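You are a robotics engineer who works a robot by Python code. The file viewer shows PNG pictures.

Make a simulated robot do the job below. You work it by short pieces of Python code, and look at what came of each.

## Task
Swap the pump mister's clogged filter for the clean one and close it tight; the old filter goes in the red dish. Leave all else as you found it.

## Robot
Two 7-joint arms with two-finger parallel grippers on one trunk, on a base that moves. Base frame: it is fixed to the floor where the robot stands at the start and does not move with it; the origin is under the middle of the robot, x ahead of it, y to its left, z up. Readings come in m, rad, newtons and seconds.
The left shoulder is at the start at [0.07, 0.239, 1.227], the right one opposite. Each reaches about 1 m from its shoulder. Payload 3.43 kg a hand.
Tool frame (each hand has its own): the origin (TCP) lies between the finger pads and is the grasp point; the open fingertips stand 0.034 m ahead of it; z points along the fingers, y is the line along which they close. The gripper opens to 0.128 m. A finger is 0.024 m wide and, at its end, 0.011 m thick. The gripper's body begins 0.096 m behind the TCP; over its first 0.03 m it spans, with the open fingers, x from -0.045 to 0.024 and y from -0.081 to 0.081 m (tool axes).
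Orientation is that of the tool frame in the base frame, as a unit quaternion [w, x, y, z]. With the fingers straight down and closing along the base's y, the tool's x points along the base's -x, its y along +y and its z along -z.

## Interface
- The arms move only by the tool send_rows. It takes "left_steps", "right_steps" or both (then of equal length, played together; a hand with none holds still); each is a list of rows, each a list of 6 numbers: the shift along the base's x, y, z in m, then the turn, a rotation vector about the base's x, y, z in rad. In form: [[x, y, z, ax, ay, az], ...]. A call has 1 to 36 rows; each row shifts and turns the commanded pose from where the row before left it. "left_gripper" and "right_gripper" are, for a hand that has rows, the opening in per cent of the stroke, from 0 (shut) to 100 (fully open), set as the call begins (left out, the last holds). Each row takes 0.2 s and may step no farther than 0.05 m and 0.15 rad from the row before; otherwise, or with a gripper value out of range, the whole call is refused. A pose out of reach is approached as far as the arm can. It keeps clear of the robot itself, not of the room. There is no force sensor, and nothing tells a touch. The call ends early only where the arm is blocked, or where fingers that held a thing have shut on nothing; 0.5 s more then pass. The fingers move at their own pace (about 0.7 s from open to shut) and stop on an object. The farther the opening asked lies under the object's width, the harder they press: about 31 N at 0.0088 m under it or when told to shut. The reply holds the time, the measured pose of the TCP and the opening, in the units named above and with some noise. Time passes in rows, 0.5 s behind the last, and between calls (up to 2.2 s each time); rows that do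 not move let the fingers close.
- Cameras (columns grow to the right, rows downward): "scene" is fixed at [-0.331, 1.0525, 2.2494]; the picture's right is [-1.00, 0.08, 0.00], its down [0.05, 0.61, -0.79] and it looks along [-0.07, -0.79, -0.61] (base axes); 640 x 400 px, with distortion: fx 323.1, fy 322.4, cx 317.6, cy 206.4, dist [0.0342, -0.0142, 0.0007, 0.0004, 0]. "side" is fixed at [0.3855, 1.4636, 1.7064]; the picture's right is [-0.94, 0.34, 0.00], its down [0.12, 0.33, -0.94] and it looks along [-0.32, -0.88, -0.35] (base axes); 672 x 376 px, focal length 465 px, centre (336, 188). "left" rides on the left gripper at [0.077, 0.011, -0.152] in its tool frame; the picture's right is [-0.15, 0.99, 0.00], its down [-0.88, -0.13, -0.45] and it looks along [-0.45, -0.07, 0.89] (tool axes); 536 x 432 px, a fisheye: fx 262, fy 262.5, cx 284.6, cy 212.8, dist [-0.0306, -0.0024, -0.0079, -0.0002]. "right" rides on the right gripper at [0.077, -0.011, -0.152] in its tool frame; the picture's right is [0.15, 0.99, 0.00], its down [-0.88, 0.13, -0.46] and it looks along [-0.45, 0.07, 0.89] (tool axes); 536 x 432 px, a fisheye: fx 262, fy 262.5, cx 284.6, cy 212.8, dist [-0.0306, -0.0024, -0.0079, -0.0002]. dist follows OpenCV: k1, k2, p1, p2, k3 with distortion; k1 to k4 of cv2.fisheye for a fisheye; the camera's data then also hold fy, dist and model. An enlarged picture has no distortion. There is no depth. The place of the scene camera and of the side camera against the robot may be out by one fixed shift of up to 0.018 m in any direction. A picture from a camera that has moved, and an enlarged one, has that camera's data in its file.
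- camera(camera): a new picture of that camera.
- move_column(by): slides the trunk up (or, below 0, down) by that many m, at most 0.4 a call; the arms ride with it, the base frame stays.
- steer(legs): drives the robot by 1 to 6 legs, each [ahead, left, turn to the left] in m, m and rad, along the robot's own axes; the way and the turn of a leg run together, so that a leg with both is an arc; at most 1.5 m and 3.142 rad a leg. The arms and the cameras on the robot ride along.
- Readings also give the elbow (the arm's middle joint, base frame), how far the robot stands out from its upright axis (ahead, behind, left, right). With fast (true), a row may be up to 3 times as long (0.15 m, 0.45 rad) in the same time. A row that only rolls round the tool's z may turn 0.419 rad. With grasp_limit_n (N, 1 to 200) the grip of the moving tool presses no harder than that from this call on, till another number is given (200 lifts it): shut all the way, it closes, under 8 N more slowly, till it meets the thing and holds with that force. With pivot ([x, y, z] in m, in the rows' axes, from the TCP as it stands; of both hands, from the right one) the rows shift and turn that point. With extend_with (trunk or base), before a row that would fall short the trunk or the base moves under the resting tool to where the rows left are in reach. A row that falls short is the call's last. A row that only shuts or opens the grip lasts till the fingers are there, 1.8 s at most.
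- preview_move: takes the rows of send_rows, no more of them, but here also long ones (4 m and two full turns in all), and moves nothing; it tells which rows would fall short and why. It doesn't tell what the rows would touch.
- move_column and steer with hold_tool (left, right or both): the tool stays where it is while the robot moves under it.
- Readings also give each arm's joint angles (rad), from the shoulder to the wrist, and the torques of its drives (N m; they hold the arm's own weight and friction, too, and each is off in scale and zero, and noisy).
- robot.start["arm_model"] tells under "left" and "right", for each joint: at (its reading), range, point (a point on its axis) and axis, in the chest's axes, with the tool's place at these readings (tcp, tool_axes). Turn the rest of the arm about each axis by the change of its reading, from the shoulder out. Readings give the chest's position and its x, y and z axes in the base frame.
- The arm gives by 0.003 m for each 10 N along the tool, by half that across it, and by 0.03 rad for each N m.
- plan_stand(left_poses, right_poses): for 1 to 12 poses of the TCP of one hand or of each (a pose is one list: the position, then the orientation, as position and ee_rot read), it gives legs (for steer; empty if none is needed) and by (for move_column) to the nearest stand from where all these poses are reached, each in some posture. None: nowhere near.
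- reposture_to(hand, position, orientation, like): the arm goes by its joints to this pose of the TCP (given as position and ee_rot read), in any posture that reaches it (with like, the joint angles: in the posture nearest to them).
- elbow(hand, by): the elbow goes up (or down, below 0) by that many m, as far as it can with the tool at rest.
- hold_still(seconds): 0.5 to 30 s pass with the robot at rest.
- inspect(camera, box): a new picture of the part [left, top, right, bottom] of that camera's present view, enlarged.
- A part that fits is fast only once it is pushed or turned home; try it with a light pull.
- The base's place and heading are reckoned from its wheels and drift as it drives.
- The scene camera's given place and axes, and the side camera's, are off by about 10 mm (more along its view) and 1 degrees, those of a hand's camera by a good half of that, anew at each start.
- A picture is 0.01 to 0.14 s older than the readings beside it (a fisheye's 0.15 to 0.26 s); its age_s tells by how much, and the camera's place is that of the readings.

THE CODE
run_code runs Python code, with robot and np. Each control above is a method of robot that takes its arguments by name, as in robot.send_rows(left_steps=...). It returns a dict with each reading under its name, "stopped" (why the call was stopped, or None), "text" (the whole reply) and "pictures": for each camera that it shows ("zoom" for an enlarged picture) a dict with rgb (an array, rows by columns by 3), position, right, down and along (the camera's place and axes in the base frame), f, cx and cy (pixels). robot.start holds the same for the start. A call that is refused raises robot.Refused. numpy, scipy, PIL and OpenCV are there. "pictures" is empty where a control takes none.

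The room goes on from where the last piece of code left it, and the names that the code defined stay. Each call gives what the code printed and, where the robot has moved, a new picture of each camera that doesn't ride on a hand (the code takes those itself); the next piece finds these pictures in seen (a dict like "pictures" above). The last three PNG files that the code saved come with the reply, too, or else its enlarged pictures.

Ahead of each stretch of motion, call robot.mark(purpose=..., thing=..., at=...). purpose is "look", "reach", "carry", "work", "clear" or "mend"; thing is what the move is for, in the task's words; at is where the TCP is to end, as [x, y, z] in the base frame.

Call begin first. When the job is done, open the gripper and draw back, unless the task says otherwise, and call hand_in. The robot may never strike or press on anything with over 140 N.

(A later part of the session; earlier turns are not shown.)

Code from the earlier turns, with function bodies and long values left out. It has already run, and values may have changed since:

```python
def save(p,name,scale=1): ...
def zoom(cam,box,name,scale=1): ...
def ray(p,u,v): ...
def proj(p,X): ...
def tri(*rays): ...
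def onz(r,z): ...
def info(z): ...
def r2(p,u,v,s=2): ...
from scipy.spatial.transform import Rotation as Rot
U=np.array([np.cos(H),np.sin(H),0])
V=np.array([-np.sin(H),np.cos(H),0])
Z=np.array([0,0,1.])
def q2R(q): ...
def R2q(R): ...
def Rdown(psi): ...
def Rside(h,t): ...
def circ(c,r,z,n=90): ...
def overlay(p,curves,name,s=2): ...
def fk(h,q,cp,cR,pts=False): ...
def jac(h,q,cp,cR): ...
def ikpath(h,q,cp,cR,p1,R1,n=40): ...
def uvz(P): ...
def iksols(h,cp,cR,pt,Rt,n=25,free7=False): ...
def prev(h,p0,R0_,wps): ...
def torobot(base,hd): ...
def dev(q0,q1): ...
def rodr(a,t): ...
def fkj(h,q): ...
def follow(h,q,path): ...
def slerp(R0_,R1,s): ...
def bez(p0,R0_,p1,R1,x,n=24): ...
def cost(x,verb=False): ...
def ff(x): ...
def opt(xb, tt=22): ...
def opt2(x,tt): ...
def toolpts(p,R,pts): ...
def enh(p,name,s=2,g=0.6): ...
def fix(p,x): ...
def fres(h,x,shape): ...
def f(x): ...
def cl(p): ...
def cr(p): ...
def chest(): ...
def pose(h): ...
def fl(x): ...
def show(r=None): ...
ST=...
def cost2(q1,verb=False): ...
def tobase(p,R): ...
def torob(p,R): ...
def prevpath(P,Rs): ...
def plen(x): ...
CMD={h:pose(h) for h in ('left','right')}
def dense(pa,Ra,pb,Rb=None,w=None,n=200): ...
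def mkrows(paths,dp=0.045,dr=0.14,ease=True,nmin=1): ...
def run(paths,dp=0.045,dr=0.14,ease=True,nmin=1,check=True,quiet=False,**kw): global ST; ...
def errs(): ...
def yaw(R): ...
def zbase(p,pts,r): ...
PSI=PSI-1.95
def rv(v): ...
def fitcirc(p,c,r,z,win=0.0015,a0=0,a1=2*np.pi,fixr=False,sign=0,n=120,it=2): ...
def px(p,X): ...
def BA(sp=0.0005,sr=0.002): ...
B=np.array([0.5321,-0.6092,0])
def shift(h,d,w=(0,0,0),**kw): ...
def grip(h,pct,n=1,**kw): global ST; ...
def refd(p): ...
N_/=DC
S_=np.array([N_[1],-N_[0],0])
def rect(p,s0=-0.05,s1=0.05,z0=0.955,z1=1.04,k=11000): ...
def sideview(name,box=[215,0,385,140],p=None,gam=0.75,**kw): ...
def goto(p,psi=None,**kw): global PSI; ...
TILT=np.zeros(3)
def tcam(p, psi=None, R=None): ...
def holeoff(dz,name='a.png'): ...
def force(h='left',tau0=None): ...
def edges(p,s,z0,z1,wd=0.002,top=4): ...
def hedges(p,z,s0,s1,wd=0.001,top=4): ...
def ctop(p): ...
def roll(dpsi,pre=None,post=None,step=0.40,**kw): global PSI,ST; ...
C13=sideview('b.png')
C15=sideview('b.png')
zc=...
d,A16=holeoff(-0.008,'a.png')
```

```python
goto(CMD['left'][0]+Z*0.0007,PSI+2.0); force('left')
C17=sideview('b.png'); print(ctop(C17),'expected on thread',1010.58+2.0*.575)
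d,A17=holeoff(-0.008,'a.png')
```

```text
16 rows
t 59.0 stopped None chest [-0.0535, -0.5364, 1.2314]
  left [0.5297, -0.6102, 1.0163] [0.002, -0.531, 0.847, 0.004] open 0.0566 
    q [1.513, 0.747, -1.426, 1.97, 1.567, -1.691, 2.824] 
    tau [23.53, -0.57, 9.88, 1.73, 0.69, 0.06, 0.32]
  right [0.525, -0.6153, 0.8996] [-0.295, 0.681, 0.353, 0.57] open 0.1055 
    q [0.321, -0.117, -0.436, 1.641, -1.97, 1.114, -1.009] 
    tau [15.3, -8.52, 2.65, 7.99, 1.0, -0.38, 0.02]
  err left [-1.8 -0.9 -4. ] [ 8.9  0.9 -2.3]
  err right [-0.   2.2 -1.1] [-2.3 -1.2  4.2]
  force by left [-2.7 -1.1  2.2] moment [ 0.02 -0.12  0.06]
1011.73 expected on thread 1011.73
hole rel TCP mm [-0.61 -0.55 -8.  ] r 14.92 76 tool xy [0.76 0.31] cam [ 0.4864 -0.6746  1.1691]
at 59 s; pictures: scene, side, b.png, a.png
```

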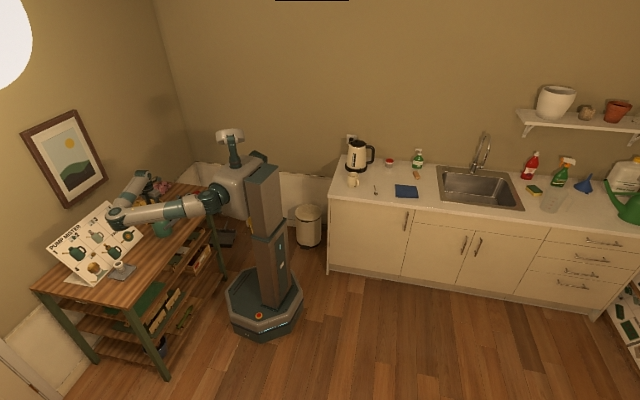

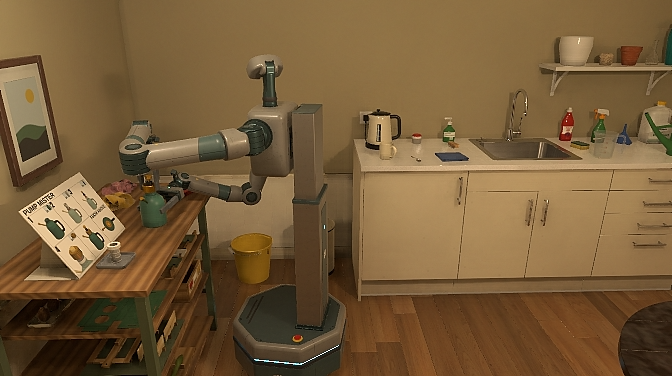

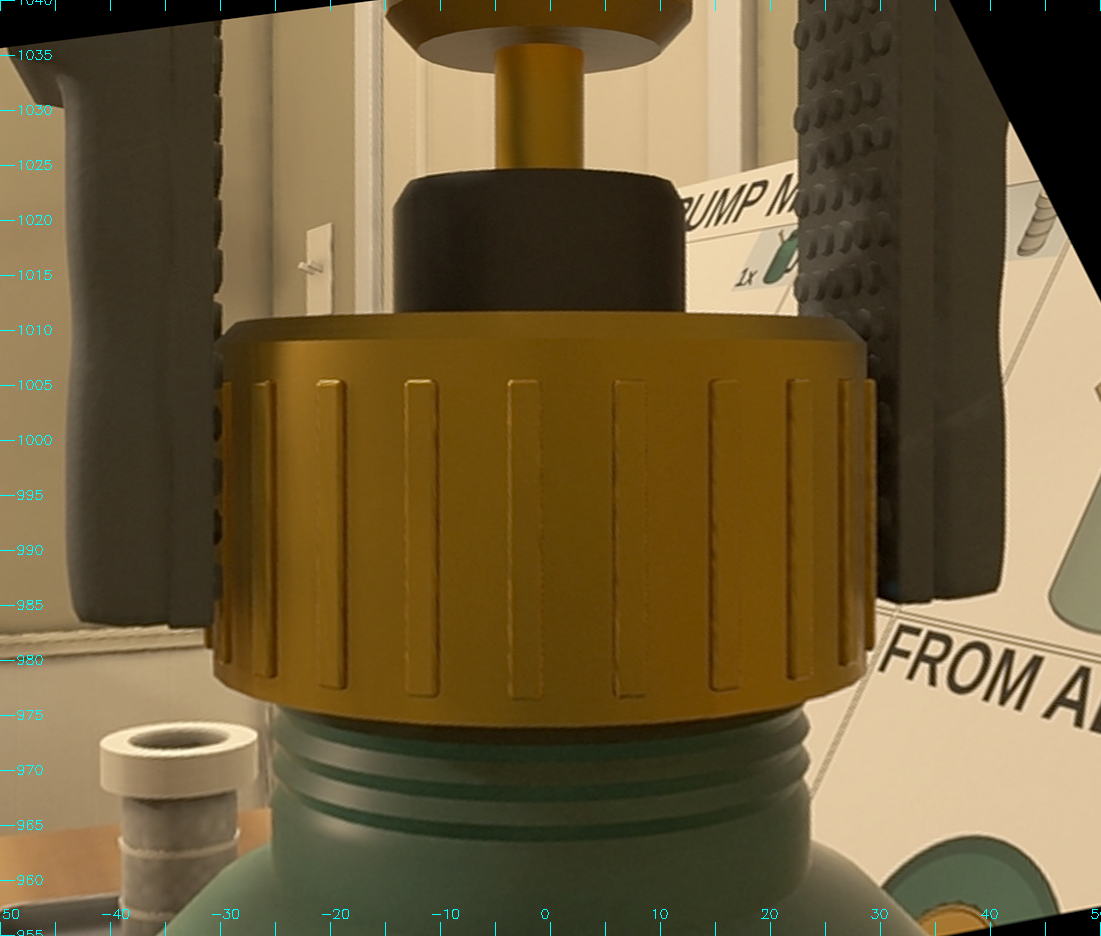

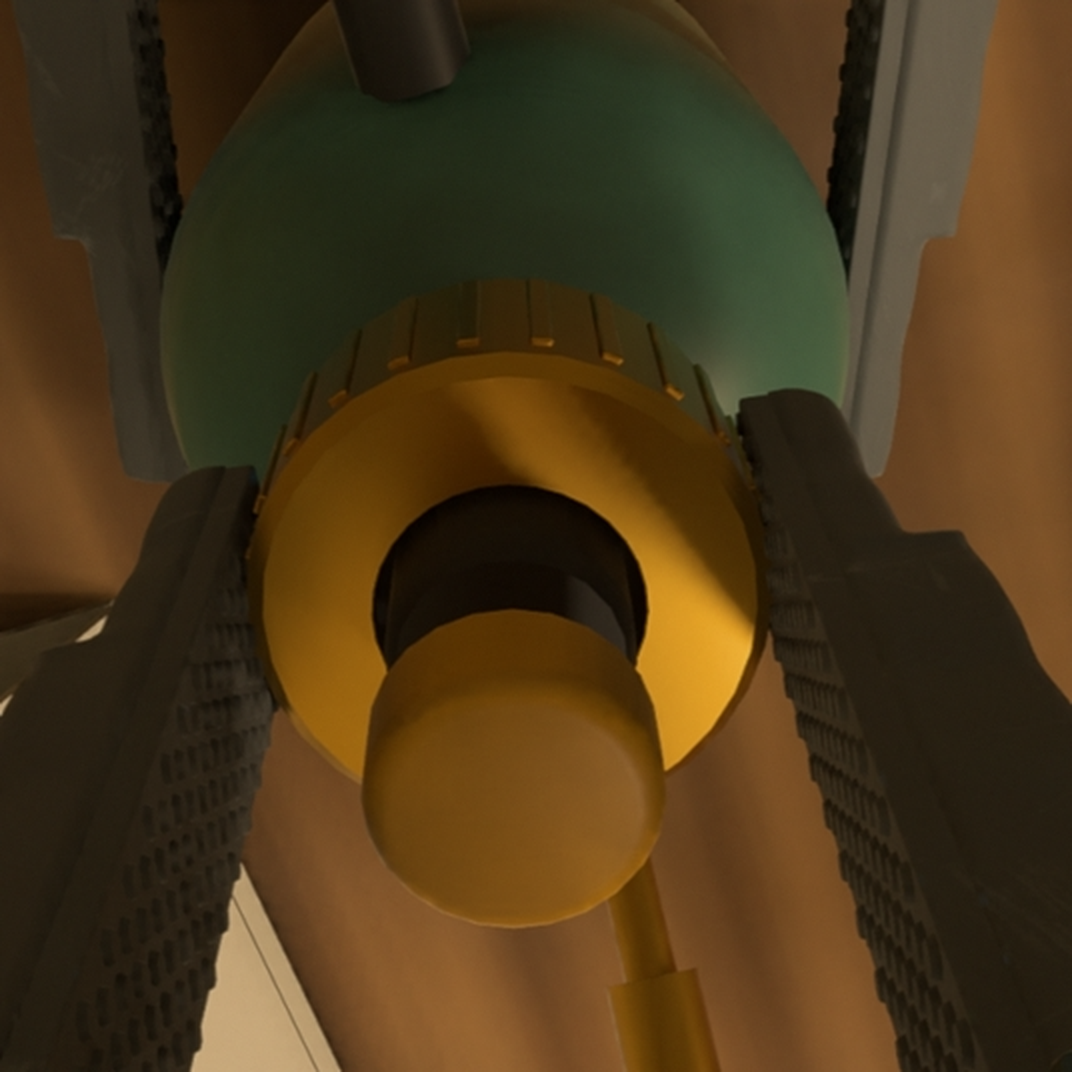

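```python
robot.mark(purpose='work',thing="pump mister's screw collar",at=fl(CMD['left'][0]))
roll(-5.236,pre=np.array([0.0003,0.0005,-0.001]),left_gripper=60)
d,A18=holeoff(-0.008,'a.png'); force('left')
C18=sideview('b.png'); print(edges(C18,0.008,0.998,1.022))
```

```text
t 63.0 stopped None chest [-0.0538, -0.5365, 1.231]
  left [0.5308, -0.6089, 1.0178] [0.001, 0.883, -0.47, -0.003] open 0.0765 
    q [1.517, 0.75, -1.424, 1.967, 1.576, -1.686, -2.424] 
    tau [21.85, 0.6, 9.97, 0.4, 0.32, -0.19, 0.24]
  right [0.5252, -0.6151, 0.8994] [-0.295, 0.682, 0.353, 0.569] open 0.1054 
    q [0.321, -0.117, -0.438, 1.642, -1.976, 1.114, -1.005] 
    tau [15.71, -9.21, 3.09, 9.37, 1.39, -0.62, -0.09]
  err left [-1.  -0.1 -1.5] [ 1.   6.2 -6.1]
  err right [ 0.2  2.4 -1.3] [-3.6  1.3  4.1]
hole rel TCP mm [ 1.52 -1.68 -8.  ] r 14.77 77 tool xy [ 2.24 -0.31] cam [ 0.5657 -0.6802  1.1699]
  force by left [ 0.2 -0.   0.8] moment [-0.03  0.13 -0.02]
[(np.float64(1011.82), np.float64(25.6)), (np.float64(1009.36), np.float64(10.2)), (np.float64(1005.18), np.float64(2.6)), (np.float64(1005.55), np.float64(1.9))]
at 63 s; pictures: scene, side, a.png, b.png
```

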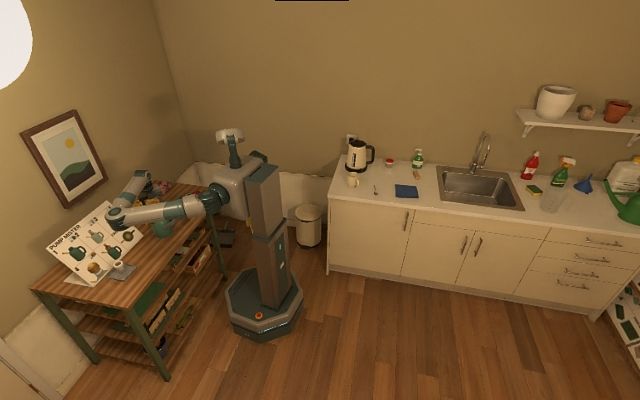

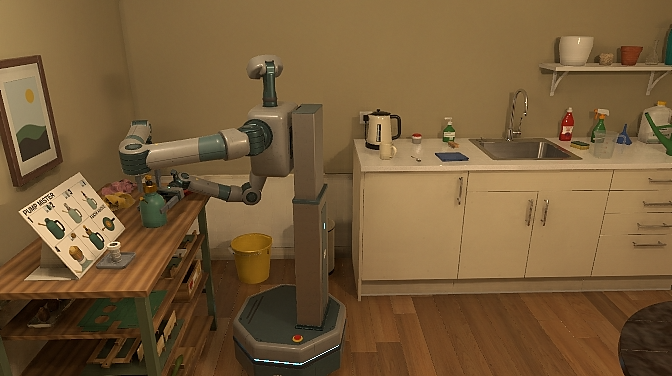

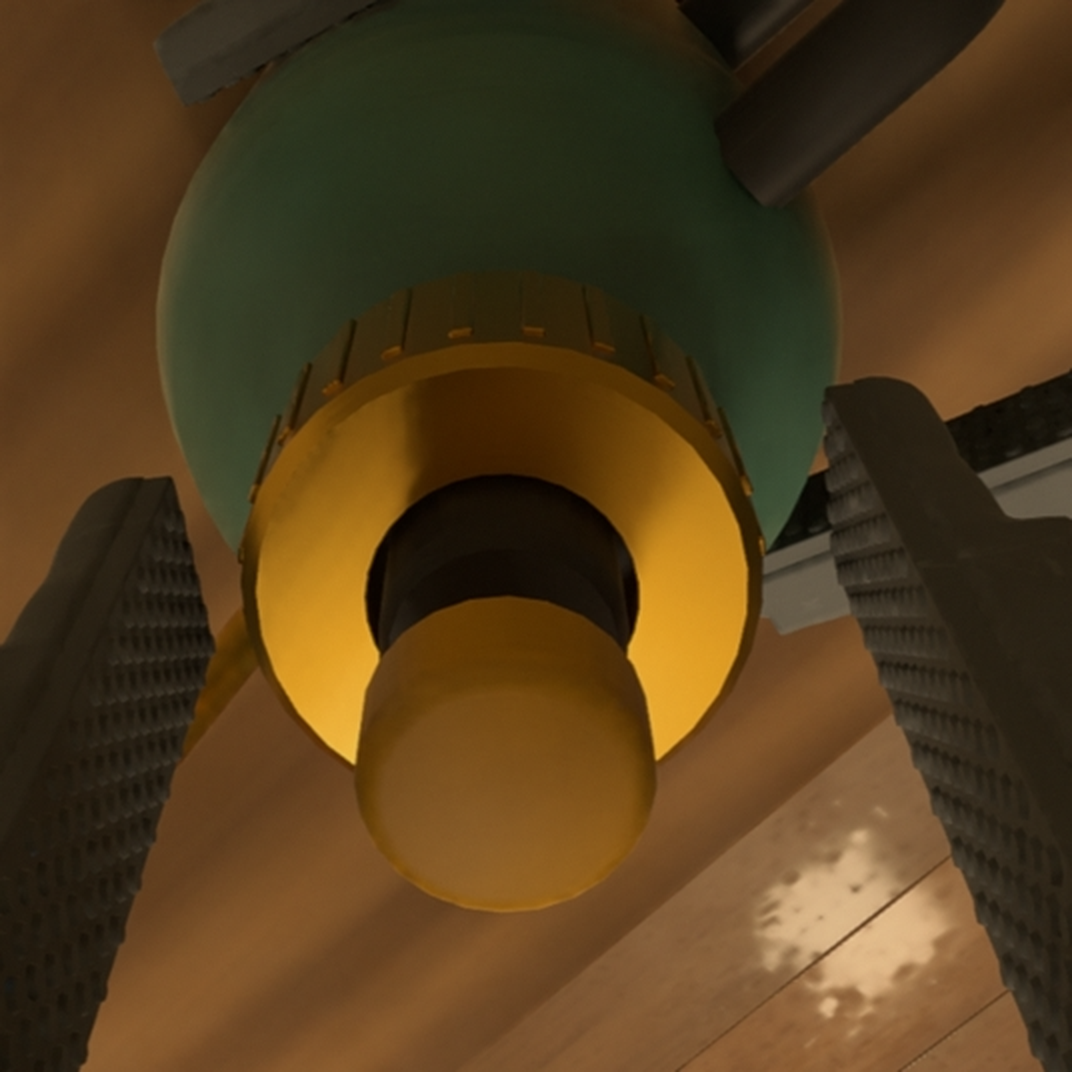

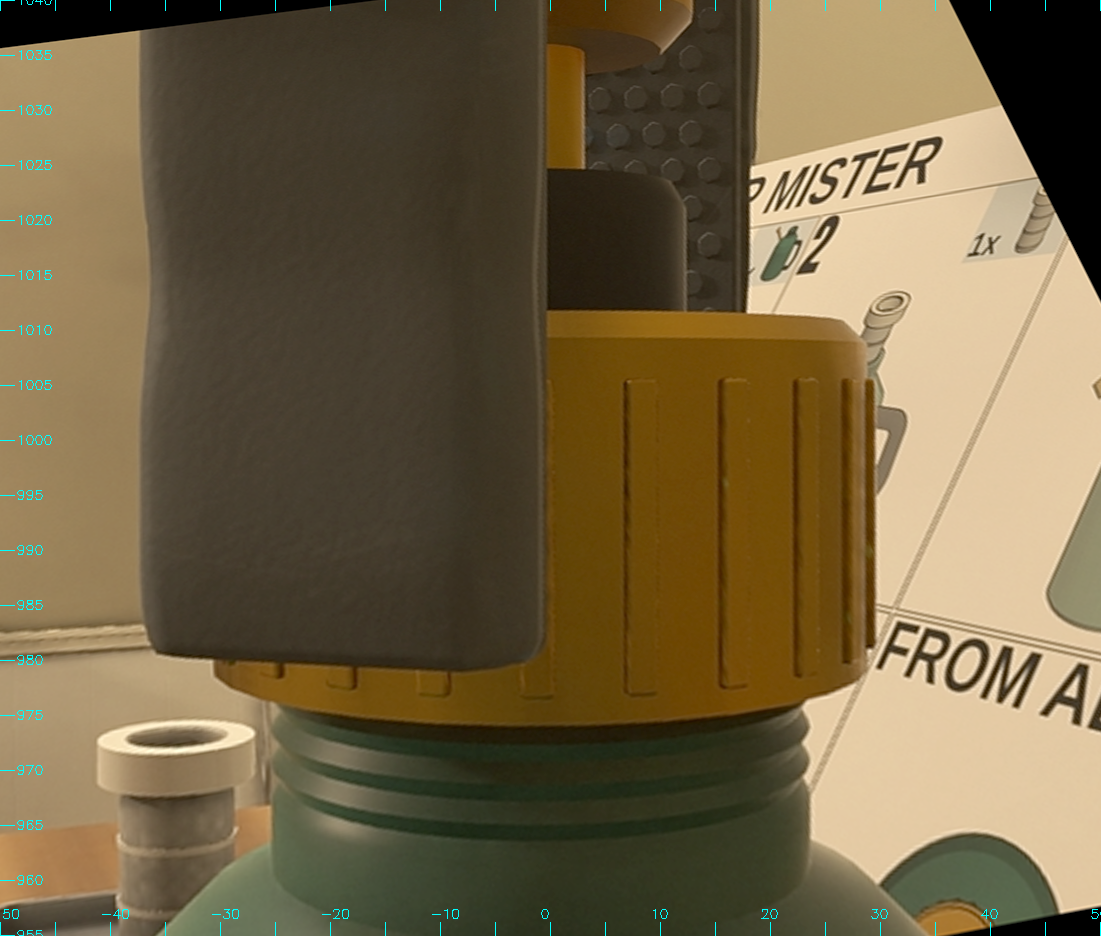

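```python
goto(CMD['left'][0]+Rdown(PSI)[:,0]*0.001-Z*0.0007,ease=False,quiet=True)
grip('left',0)
d,A19=holeoff(-0.0085,'a.png')
P_G4=CMD['left'][0].copy(); PSI_G4=PSI; ST_G4=ST
goto(CMD['left'][0]+np.array([0.0,0.0004,0.0040]),-2.272)
force('left');force('right')
C19=sideview('b.png'); zc=1011.85+(PSI-PSI_G4)*0.575; print(ctop(C19),'expected on thread',zc)
if abs(ctop(C19)-zc)<0.4:
    goto(CMD['left'][0]+Z*0.001,PSI+2.0); force('left'); C19=sideview('b.png'); zc+=2*.575; print(edges(C19,-0.012,0.998,1.022),'expected',zc)
d,A19=holeoff(-0.0085,'a.png')
```

```text
t 64.5 stopped None chest [-0.0535, -0.5364, 1.231]
  left [0.5313, -0.6104, 1.0164] [0.0, 0.883, -0.469, -0.002] open 0.0566 
    q [1.515, 0.747, -1.426, 1.963, 1.573, -1.686, -2.423] 
    tau [23.9, -0.55, 10.24, 0.48, 0.69, 0.04, 0.35]
  right [0.525, -0.6153, 0.8995] [-0.294, 0.682, 0.351, 0.571] open 0.1054 
    q [0.321, -0.117, -0.436, 1.642, -1.974, 1.114, -1.005] 
    tau [16.37, -8.67, 2.45, 8.68, 1.16, -0.52, -0.11]
  err left [-1.1 -0.8 -2.2] [ 1.9  3.5 -4.3]
  err right [-0.   2.2 -1.2] [-1.3 -0.9 -1. ]
hole rel TCP mm [-0.54  0.2  -8.5 ] r 14.92 77 tool xy [-0.46  0.33] cam [ 0.5661 -0.6818  1.1692]
15 rows
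t 68.1 stopped None chest [-0.0533, -0.5365, 1.2314]
  left [0.5294, -0.6093, 1.0197] [-0.001, 0.907, 0.421, 0.004] open 0.0566 
    q [1.531, 0.749, -1.445, 1.972, 1.573, -1.677, -0.571] 
    tau [25.8, -1.62, 11.26, 0.06, 0.51, 0.57, 0.33]
  right [0.5254, -0.6177, 0.8997] [-0.296, 0.68, 0.351, 0.572] open 0.1054 
    q [0.319, -0.117, -0.433, 1.641, -1.963, 1.112, -1.014] 
    tau [15.12, -10.0, 1.58, 9.06, 1.11, -0.36, -0.2]
  err left [-3.  -0.1 -2.9] [ 5.2 -6.4 -0.4]
  err right [ 0.4 -0.2 -1. ] [ 3.3 -3.2  2.1]
  force by left [-0.7 -3.9  5.4] moment [0.16 0.22 0.07]
  force by right [1.5 3.6 1.2] moment [-0.24  0.18 -0.33]
1012.91 expected on thread 1012.9090311624798
16 rows
t 71.8 stopped None chest [-0.0537, -0.5366, 1.2313]
  left [0.5303, -0.611, 1.0225] [0.001, 0.138, 0.99, 0.001] open 0.0566 
    q [1.52, 0.747, -1.419, 1.967, 1.576, -1.695, 1.422] 
    tau [23.17, 1.91, 10.04, 0.8, 0.03, -0.1, 0.33]
  right [0.5241, -0.6158, 0.8987] [-0.294, 0.681, 0.351, 0.571] open 0.1054 
    q [0.321, -0.117, -0.436, 1.641, -1.974, 1.114, -1.007] 
    tau [16.37, -8.95, 2.8, 8.71, 1.43, -0.29, -0.1]
  err left [-2.1 -1.8 -1.1] [ 1.7 -2.3 -5. ]
  err right [-0.9  1.7 -2. ] [-0.7 -2.1 -0.3]
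  force by left [0.7 0.6 1.5] moment [-0.27 -0.    0.07]
[(np.float64(1018.55), np.float64(65.0)), (np.float64(1016.27), np.float64(63.3)), (np.float64(1012.73), np.float64(23.5)), (np.float64(1012.36), np.float64(21.1))] expected 1014.0590311624798
hole rel TCP mm [ 0.57  0.16 -8.5 ] r 14.96 71 tool xy [-0.5   0.31] cam [ 0.4596 -0.579   1.1745]
at 72 s; pictures: scene, side, b.png, a.png
```

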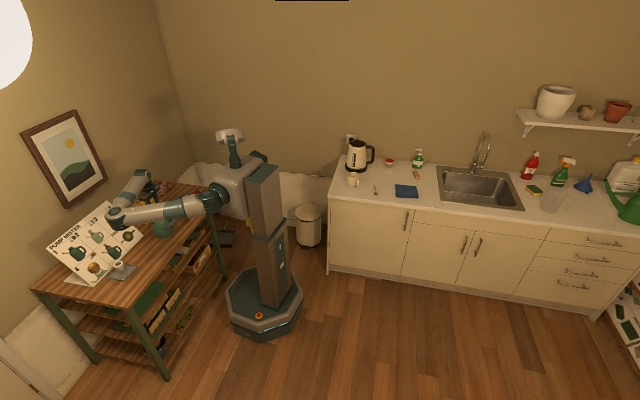

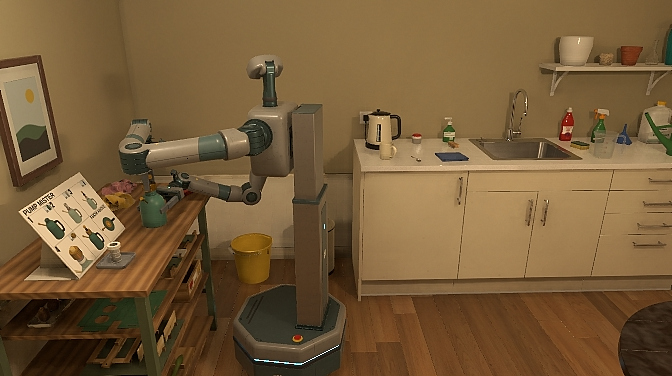

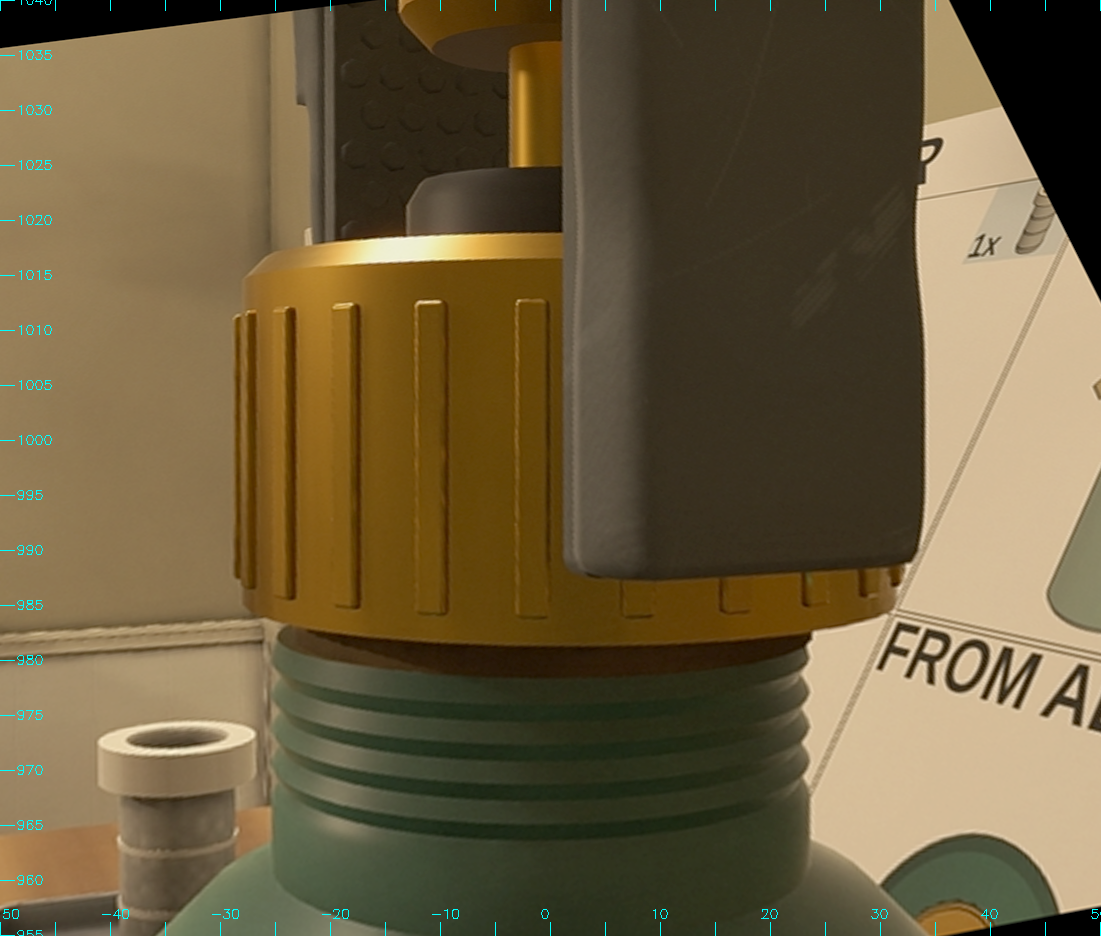

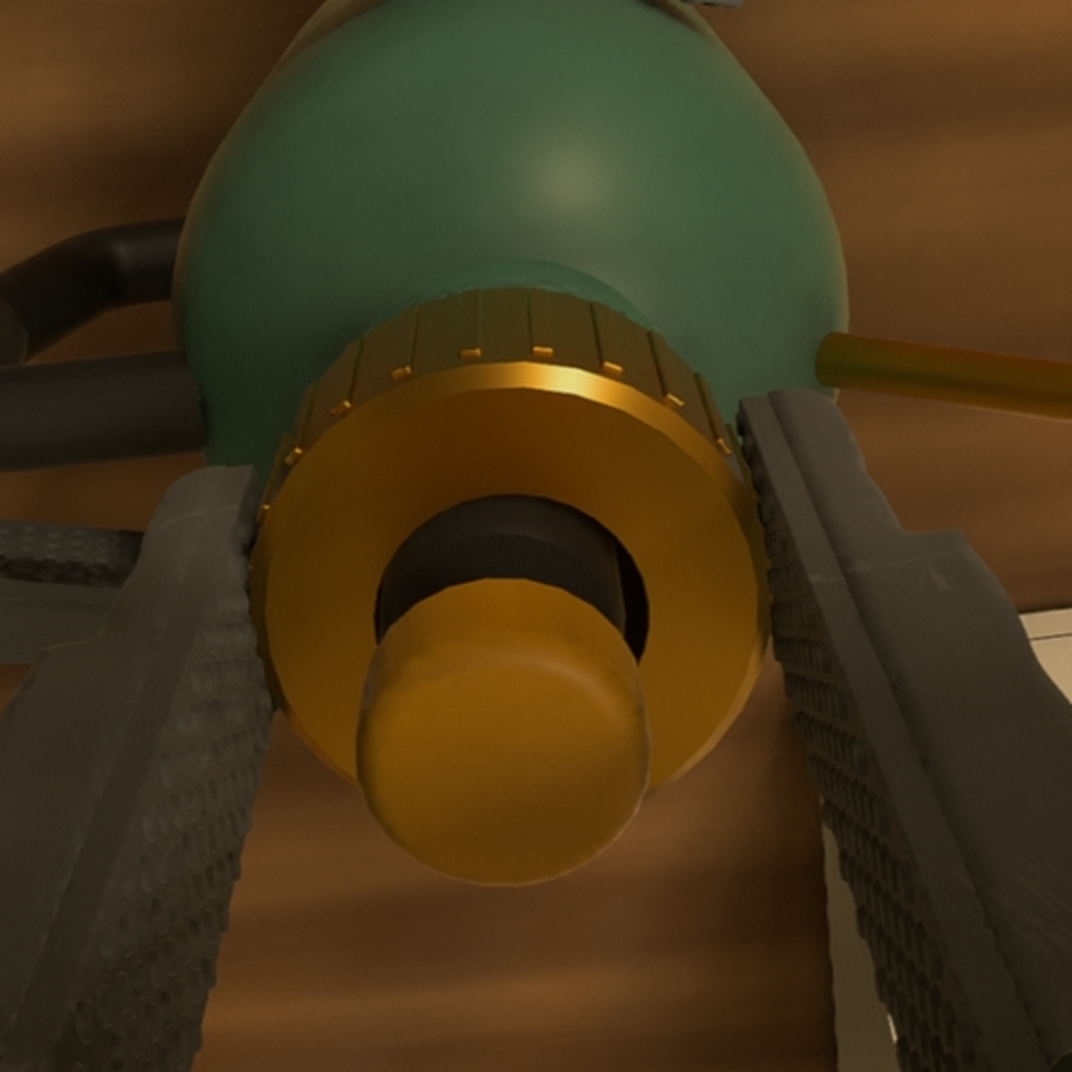

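```python
P_FREE=CMD['left'][0].copy(); PSI_FREE=PSI
def via(wps,psi=None,r=0.04,n=400):
    # polyline from the commanded pose with rounded corners; the yaw turns evenly over the given span
    P=[CMD['left'][0]]+[np.array(w,float) for w in wps]; out=[P[0]]
    for a,b,c in zip(P,P[1:],P[2:]):
        k=min(r,np.linalg.norm(b-a)/2,np.linalg.norm(c-b)/2); s=b-(b-a)/np.linalg.norm(b-a)*k; e=b+(c-b)/np.linalg.norm(c-b)*k
        out+=[(1-t)**2*s+2*t*(1-t)*b+t*t*e for t in np.linspace(0,1,12)]
    out=np.array(out+[P[-1]]); L=np.r_[0,np.cumsum(np.linalg.norm(np.diff(out,axis=0),axis=1)+1e-12)]
    S=np.linspace(0,1,n+1); return np.stack([np.interp(S*L[-1],L,out[:,k]) for k in range(3)],1),S
def fly(wps,psi=None,r=0.04,span=(0,1),**kw):
    global PSI
    P,S=via(wps,r=r); psi=PSI if psi is None else psi
    tilt=Rot.from_matrix(CMD['left'][1]@Rdown(PSI).T).as_rotvec(); S=S[:,None]; Sy=np.clip((S-span[0])/(span[1]-span[0]),0,1)
    Rs=Rot.from_rotvec((1-S)*tilt+S*TILT)*Rot.from_rotvec((PSI+(psi-PSI)*Sy)*Z)*Rot.from_matrix(Rdown(0))
    r=run({'left':(P,Rs)},**kw); PSI=psi; return r
PARK_C=B-0.075*U+0.19*V
robot.mark(purpose='carry',thing="pump mister's screw collar",at=fl(PARK_C+Z*0.862))
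p=CMD['left'][0]-S_*0.0019-N_*0.001
fly([p+Z*0.006,p+Z*0.042],r=0.003,dp=0.008)
C20=sideview('b.png'); d,A20=holeoff(-0.0085,'a.png'); force()
```

```text
7 rows
t 73.7 stopped None chest [-0.0544, -0.5371, 1.2303]
  left [0.5291, -0.6086, 1.0666] [0.001, 0.138, 0.99, 0.001] open 0.0566 
    q [1.597, 0.742, -1.398, 1.957, 1.656, -1.742, 1.428] 
    tau [24.0, -0.6, 9.63, -0.77, 0.37, -0.26, 0.27]
  right [0.5241, -0.6158, 0.8987] [-0.294, 0.681, 0.351, 0.571] open 0.1054 
    q [0.321, -0.117, -0.436, 1.642, -1.976, 1.114, -1.004] 
    tau [15.54, -9.07, 2.1, 9.48, 1.45, -0.62, -0.17]
  err left [-1.2  0.2  1. ] [ 1.7 -2.3 -5. ]
  err right [-0.9  1.7 -2. ] [-0.7 -2.1 -0.3]
hole rel TCP mm [ 0.56  0.2  -8.5 ] r 14.96 91 tool xy [-0.49  0.34] cam [ 0.4574 -0.5776  1.2185]
  force by left [ 0.8 -1.2  2.5] moment [0.31 0.31 0.02]
at 74 s; pictures: scene, side, b.png, a.png
```

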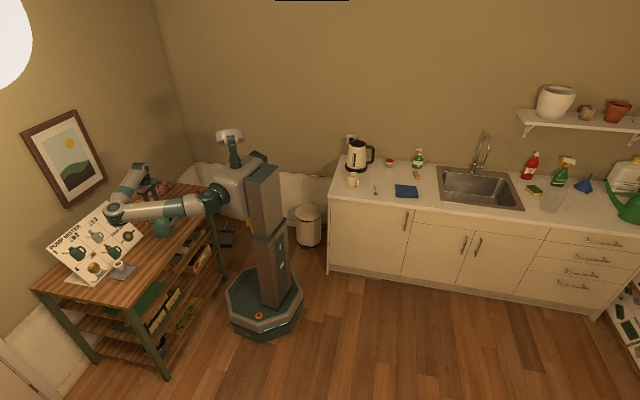

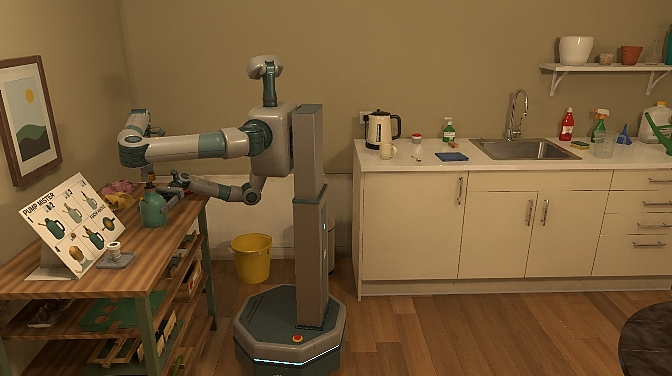

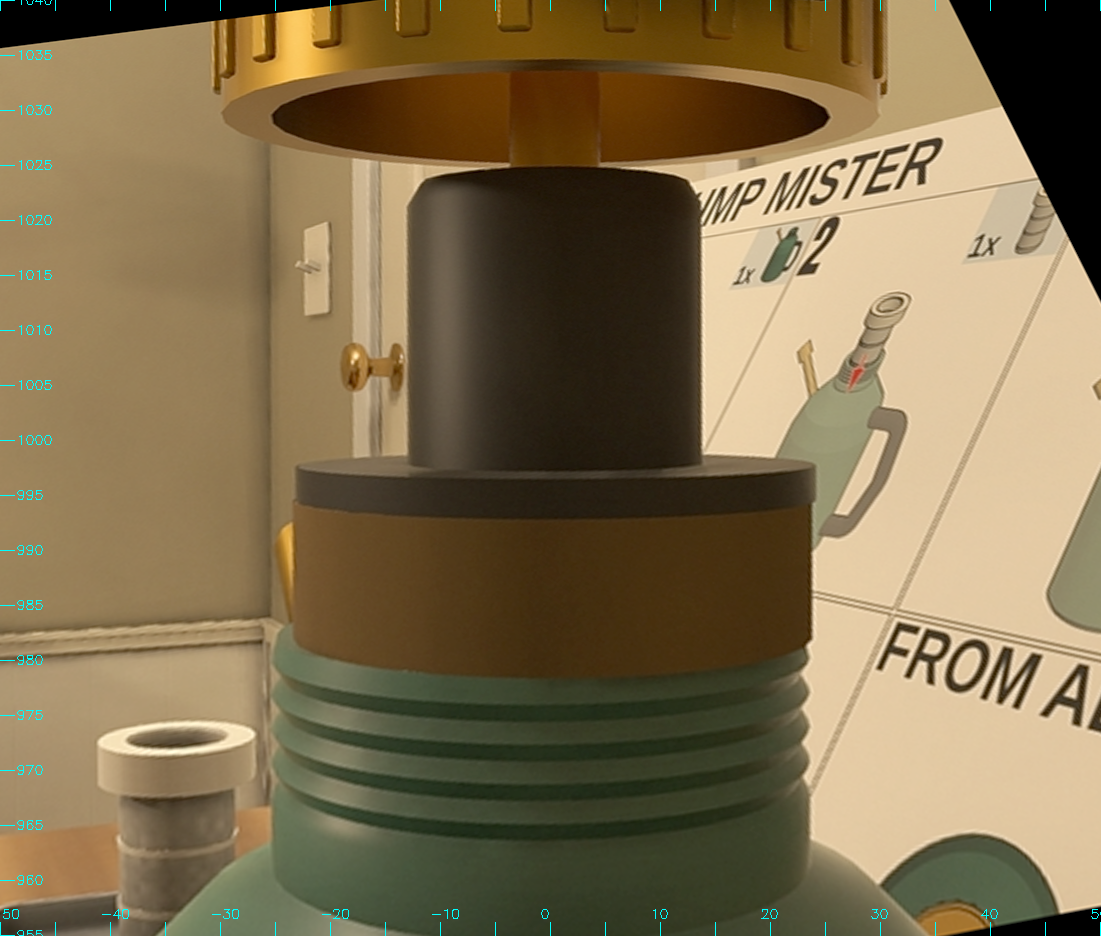

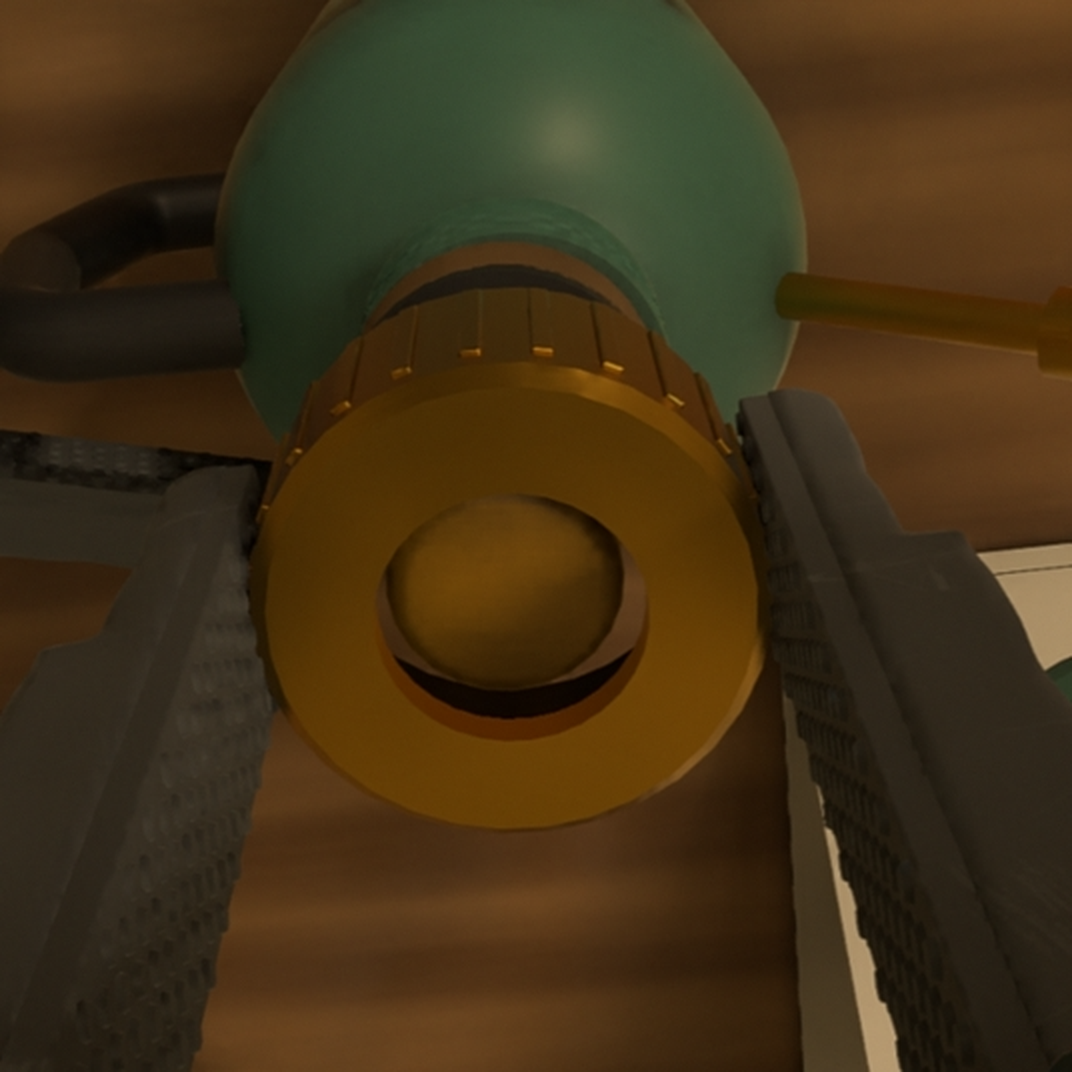

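```python
P_OVER=CMD['left'][0].copy(); M_OVER=pose('left')[0]
def via(wps,psi=None,r=0.04,n=400):
    P=[CMD['left'][0]]+[np.array(w,float) for w in wps]; out=[P[0]]; rr=np.broadcast_to(r,(max(1,len(P)-2),))
    for i,(a,b,c) in enumerate(zip(P,P[1:],P[2:])):
        la,lc=np.linalg.norm(b-a),np.linalg.norm(c-b)
        s=b-(b-a)/la*min(rr[i],la*(0.95 if i==0 else .5)); e=b+(c-b)/lc*min(rr[i],lc*(0.95 if i==len(P)-3 else .5))
        out+=[(1-t)**2*s+2*t*(1-t)*b+t*t*e for t in np.linspace(0,1,12)]
    out=np.array(out+[P[-1]]); L=np.r_[0,np.cumsum(np.linalg.norm(np.diff(out,axis=0),axis=1)+1e-12)]
    S=np.linspace(0,1,n+1); return np.stack([np.interp(S*L[-1],L,out[:,k]) for k in range(3)],1),S
def xy(p,z): return np.array([p[0],p[1],z])
PARK_C=B-0.08*U+0.205*V
robot.mark(purpose='carry',thing="pump mister's screw collar",at=fl(xy(PARK_C,0.8625)))
fly([xy(P_OVER,1.125),xy(PARK_C,1.09),xy(PARK_C,0.871)],r=[0.03,0.08],dp=0.035)
L21=robot.camera(camera='left')['pictures']['left']; save(L21,'a.png',2)
C21=zoom('right',[150,60,250,160],'b.png',2)
S21=zoom('side',[110,215,170,265],'c.png',2)
```

```text
15 rows
t 77.1 stopped None chest [-0.0547, -0.5354, 1.2302]
  left [0.5161, -0.3914, 0.8697] [0.001, 0.139, 0.99, 0.001] open 0.0566 
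    q [1.274, 1.269, -1.602, 2.185, 1.309, -1.368, 1.148] 
    tau [14.54, 5.97, 8.57, 2.68, 0.23, -0.23, 0.26]
  right [0.524, -0.6158, 0.8987] [-0.294, 0.681, 0.351, 0.571] open 0.1054 
    q [0.321, -0.117, -0.435, 1.639, -1.972, 1.114, -1.009] 
    tau [16.29, -9.48, 2.49, 9.17, 1.49, -0.51, -0.18]
  err left [-1.3 -1.8 -1.3] [ 1.7 -2.3 -7. ]
  err right [-1.   1.7 -2. ] [-0.7 -2.1 -0.3]
at 77 s; pictures: scene, side, a.png, b.png, c.png
```

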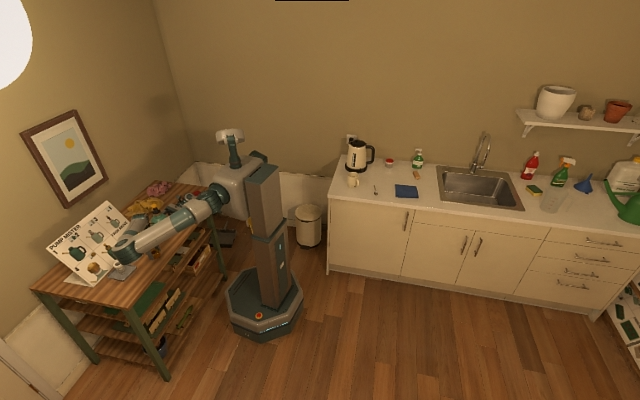

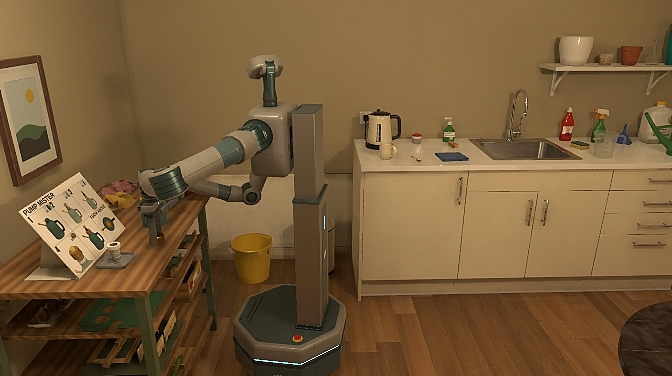

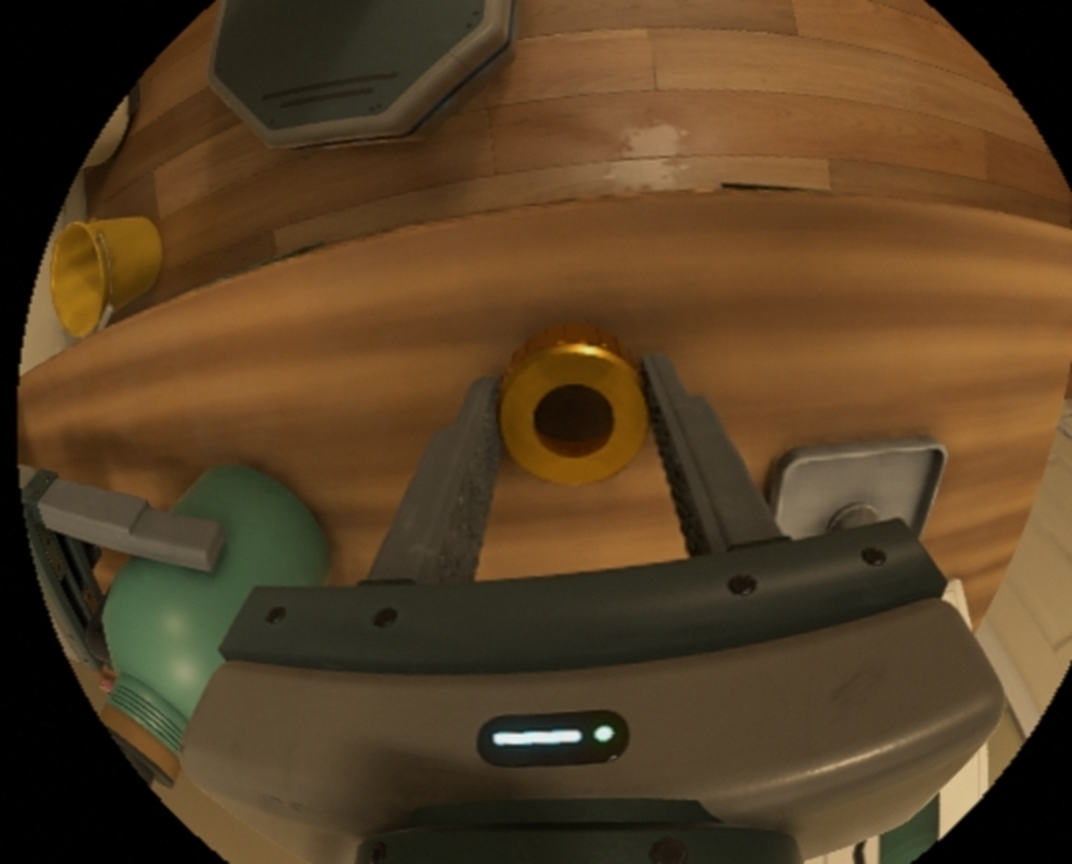

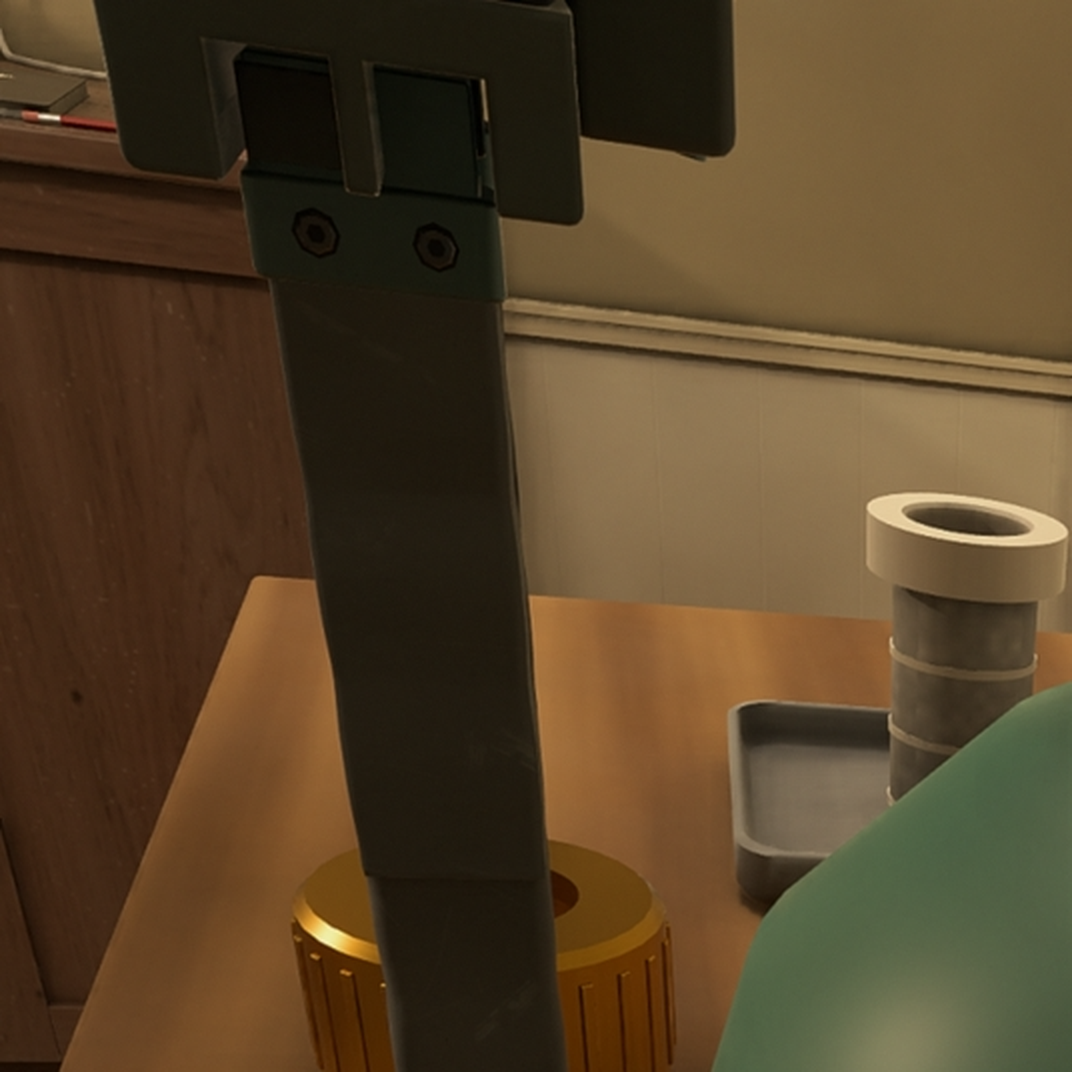

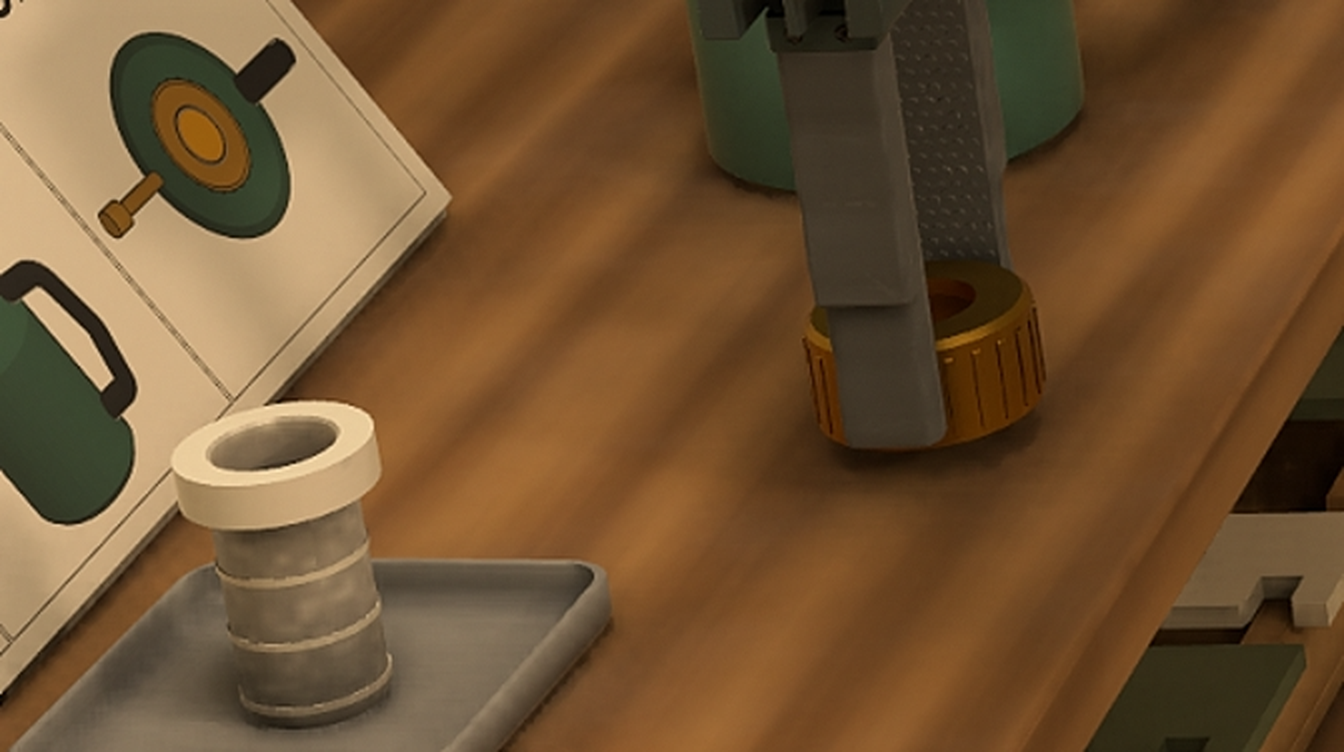

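```python
tau=np.array(ST['left_joint torques'])
goto(CMD['left'][0]-Z*0.0075,nmin=3); f=force('left',tau)
if f[2]>-2.5:
    goto(CMD['left'][0]-Z*0.002); f=force('left',tau)
S22=zoom('side',[110,215,170,265],'c.png',2)
```

```text
3 rows
t 78.0 stopped None chest [-0.0547, -0.5354, 1.2301]
  left [0.5162, -0.3912, 0.8617] [0.001, 0.138, 0.99, 0.001] open 0.0566 
    q [1.26, 1.265, -1.609, 2.178, 1.292, -1.354, 1.15] 
    tau [13.21, 5.76, 7.91, 2.51, 0.07, -0.19, 0.32]
  right [0.524, -0.6158, 0.8987] [-0.295, 0.681, 0.352, 0.57] open 0.1054 
    q [0.321, -0.117, -0.435, 1.641, -1.972, 1.114, -1.007] 
    tau [16.55, -9.33, 2.43, 9.78, 1.26, -0.46, -0.02]
  err left [-1.2 -1.6 -1.8] [ 1.7 -2.3 -5. ]
  err right [-1.   1.7 -2. ] [-1.2 -0.6  2.8]
  force by left [ 0.3 -0.3 -3.1] moment [ 0.04 -0.1   0.06]
at 78 s; pictures: scene, side, c.png
```

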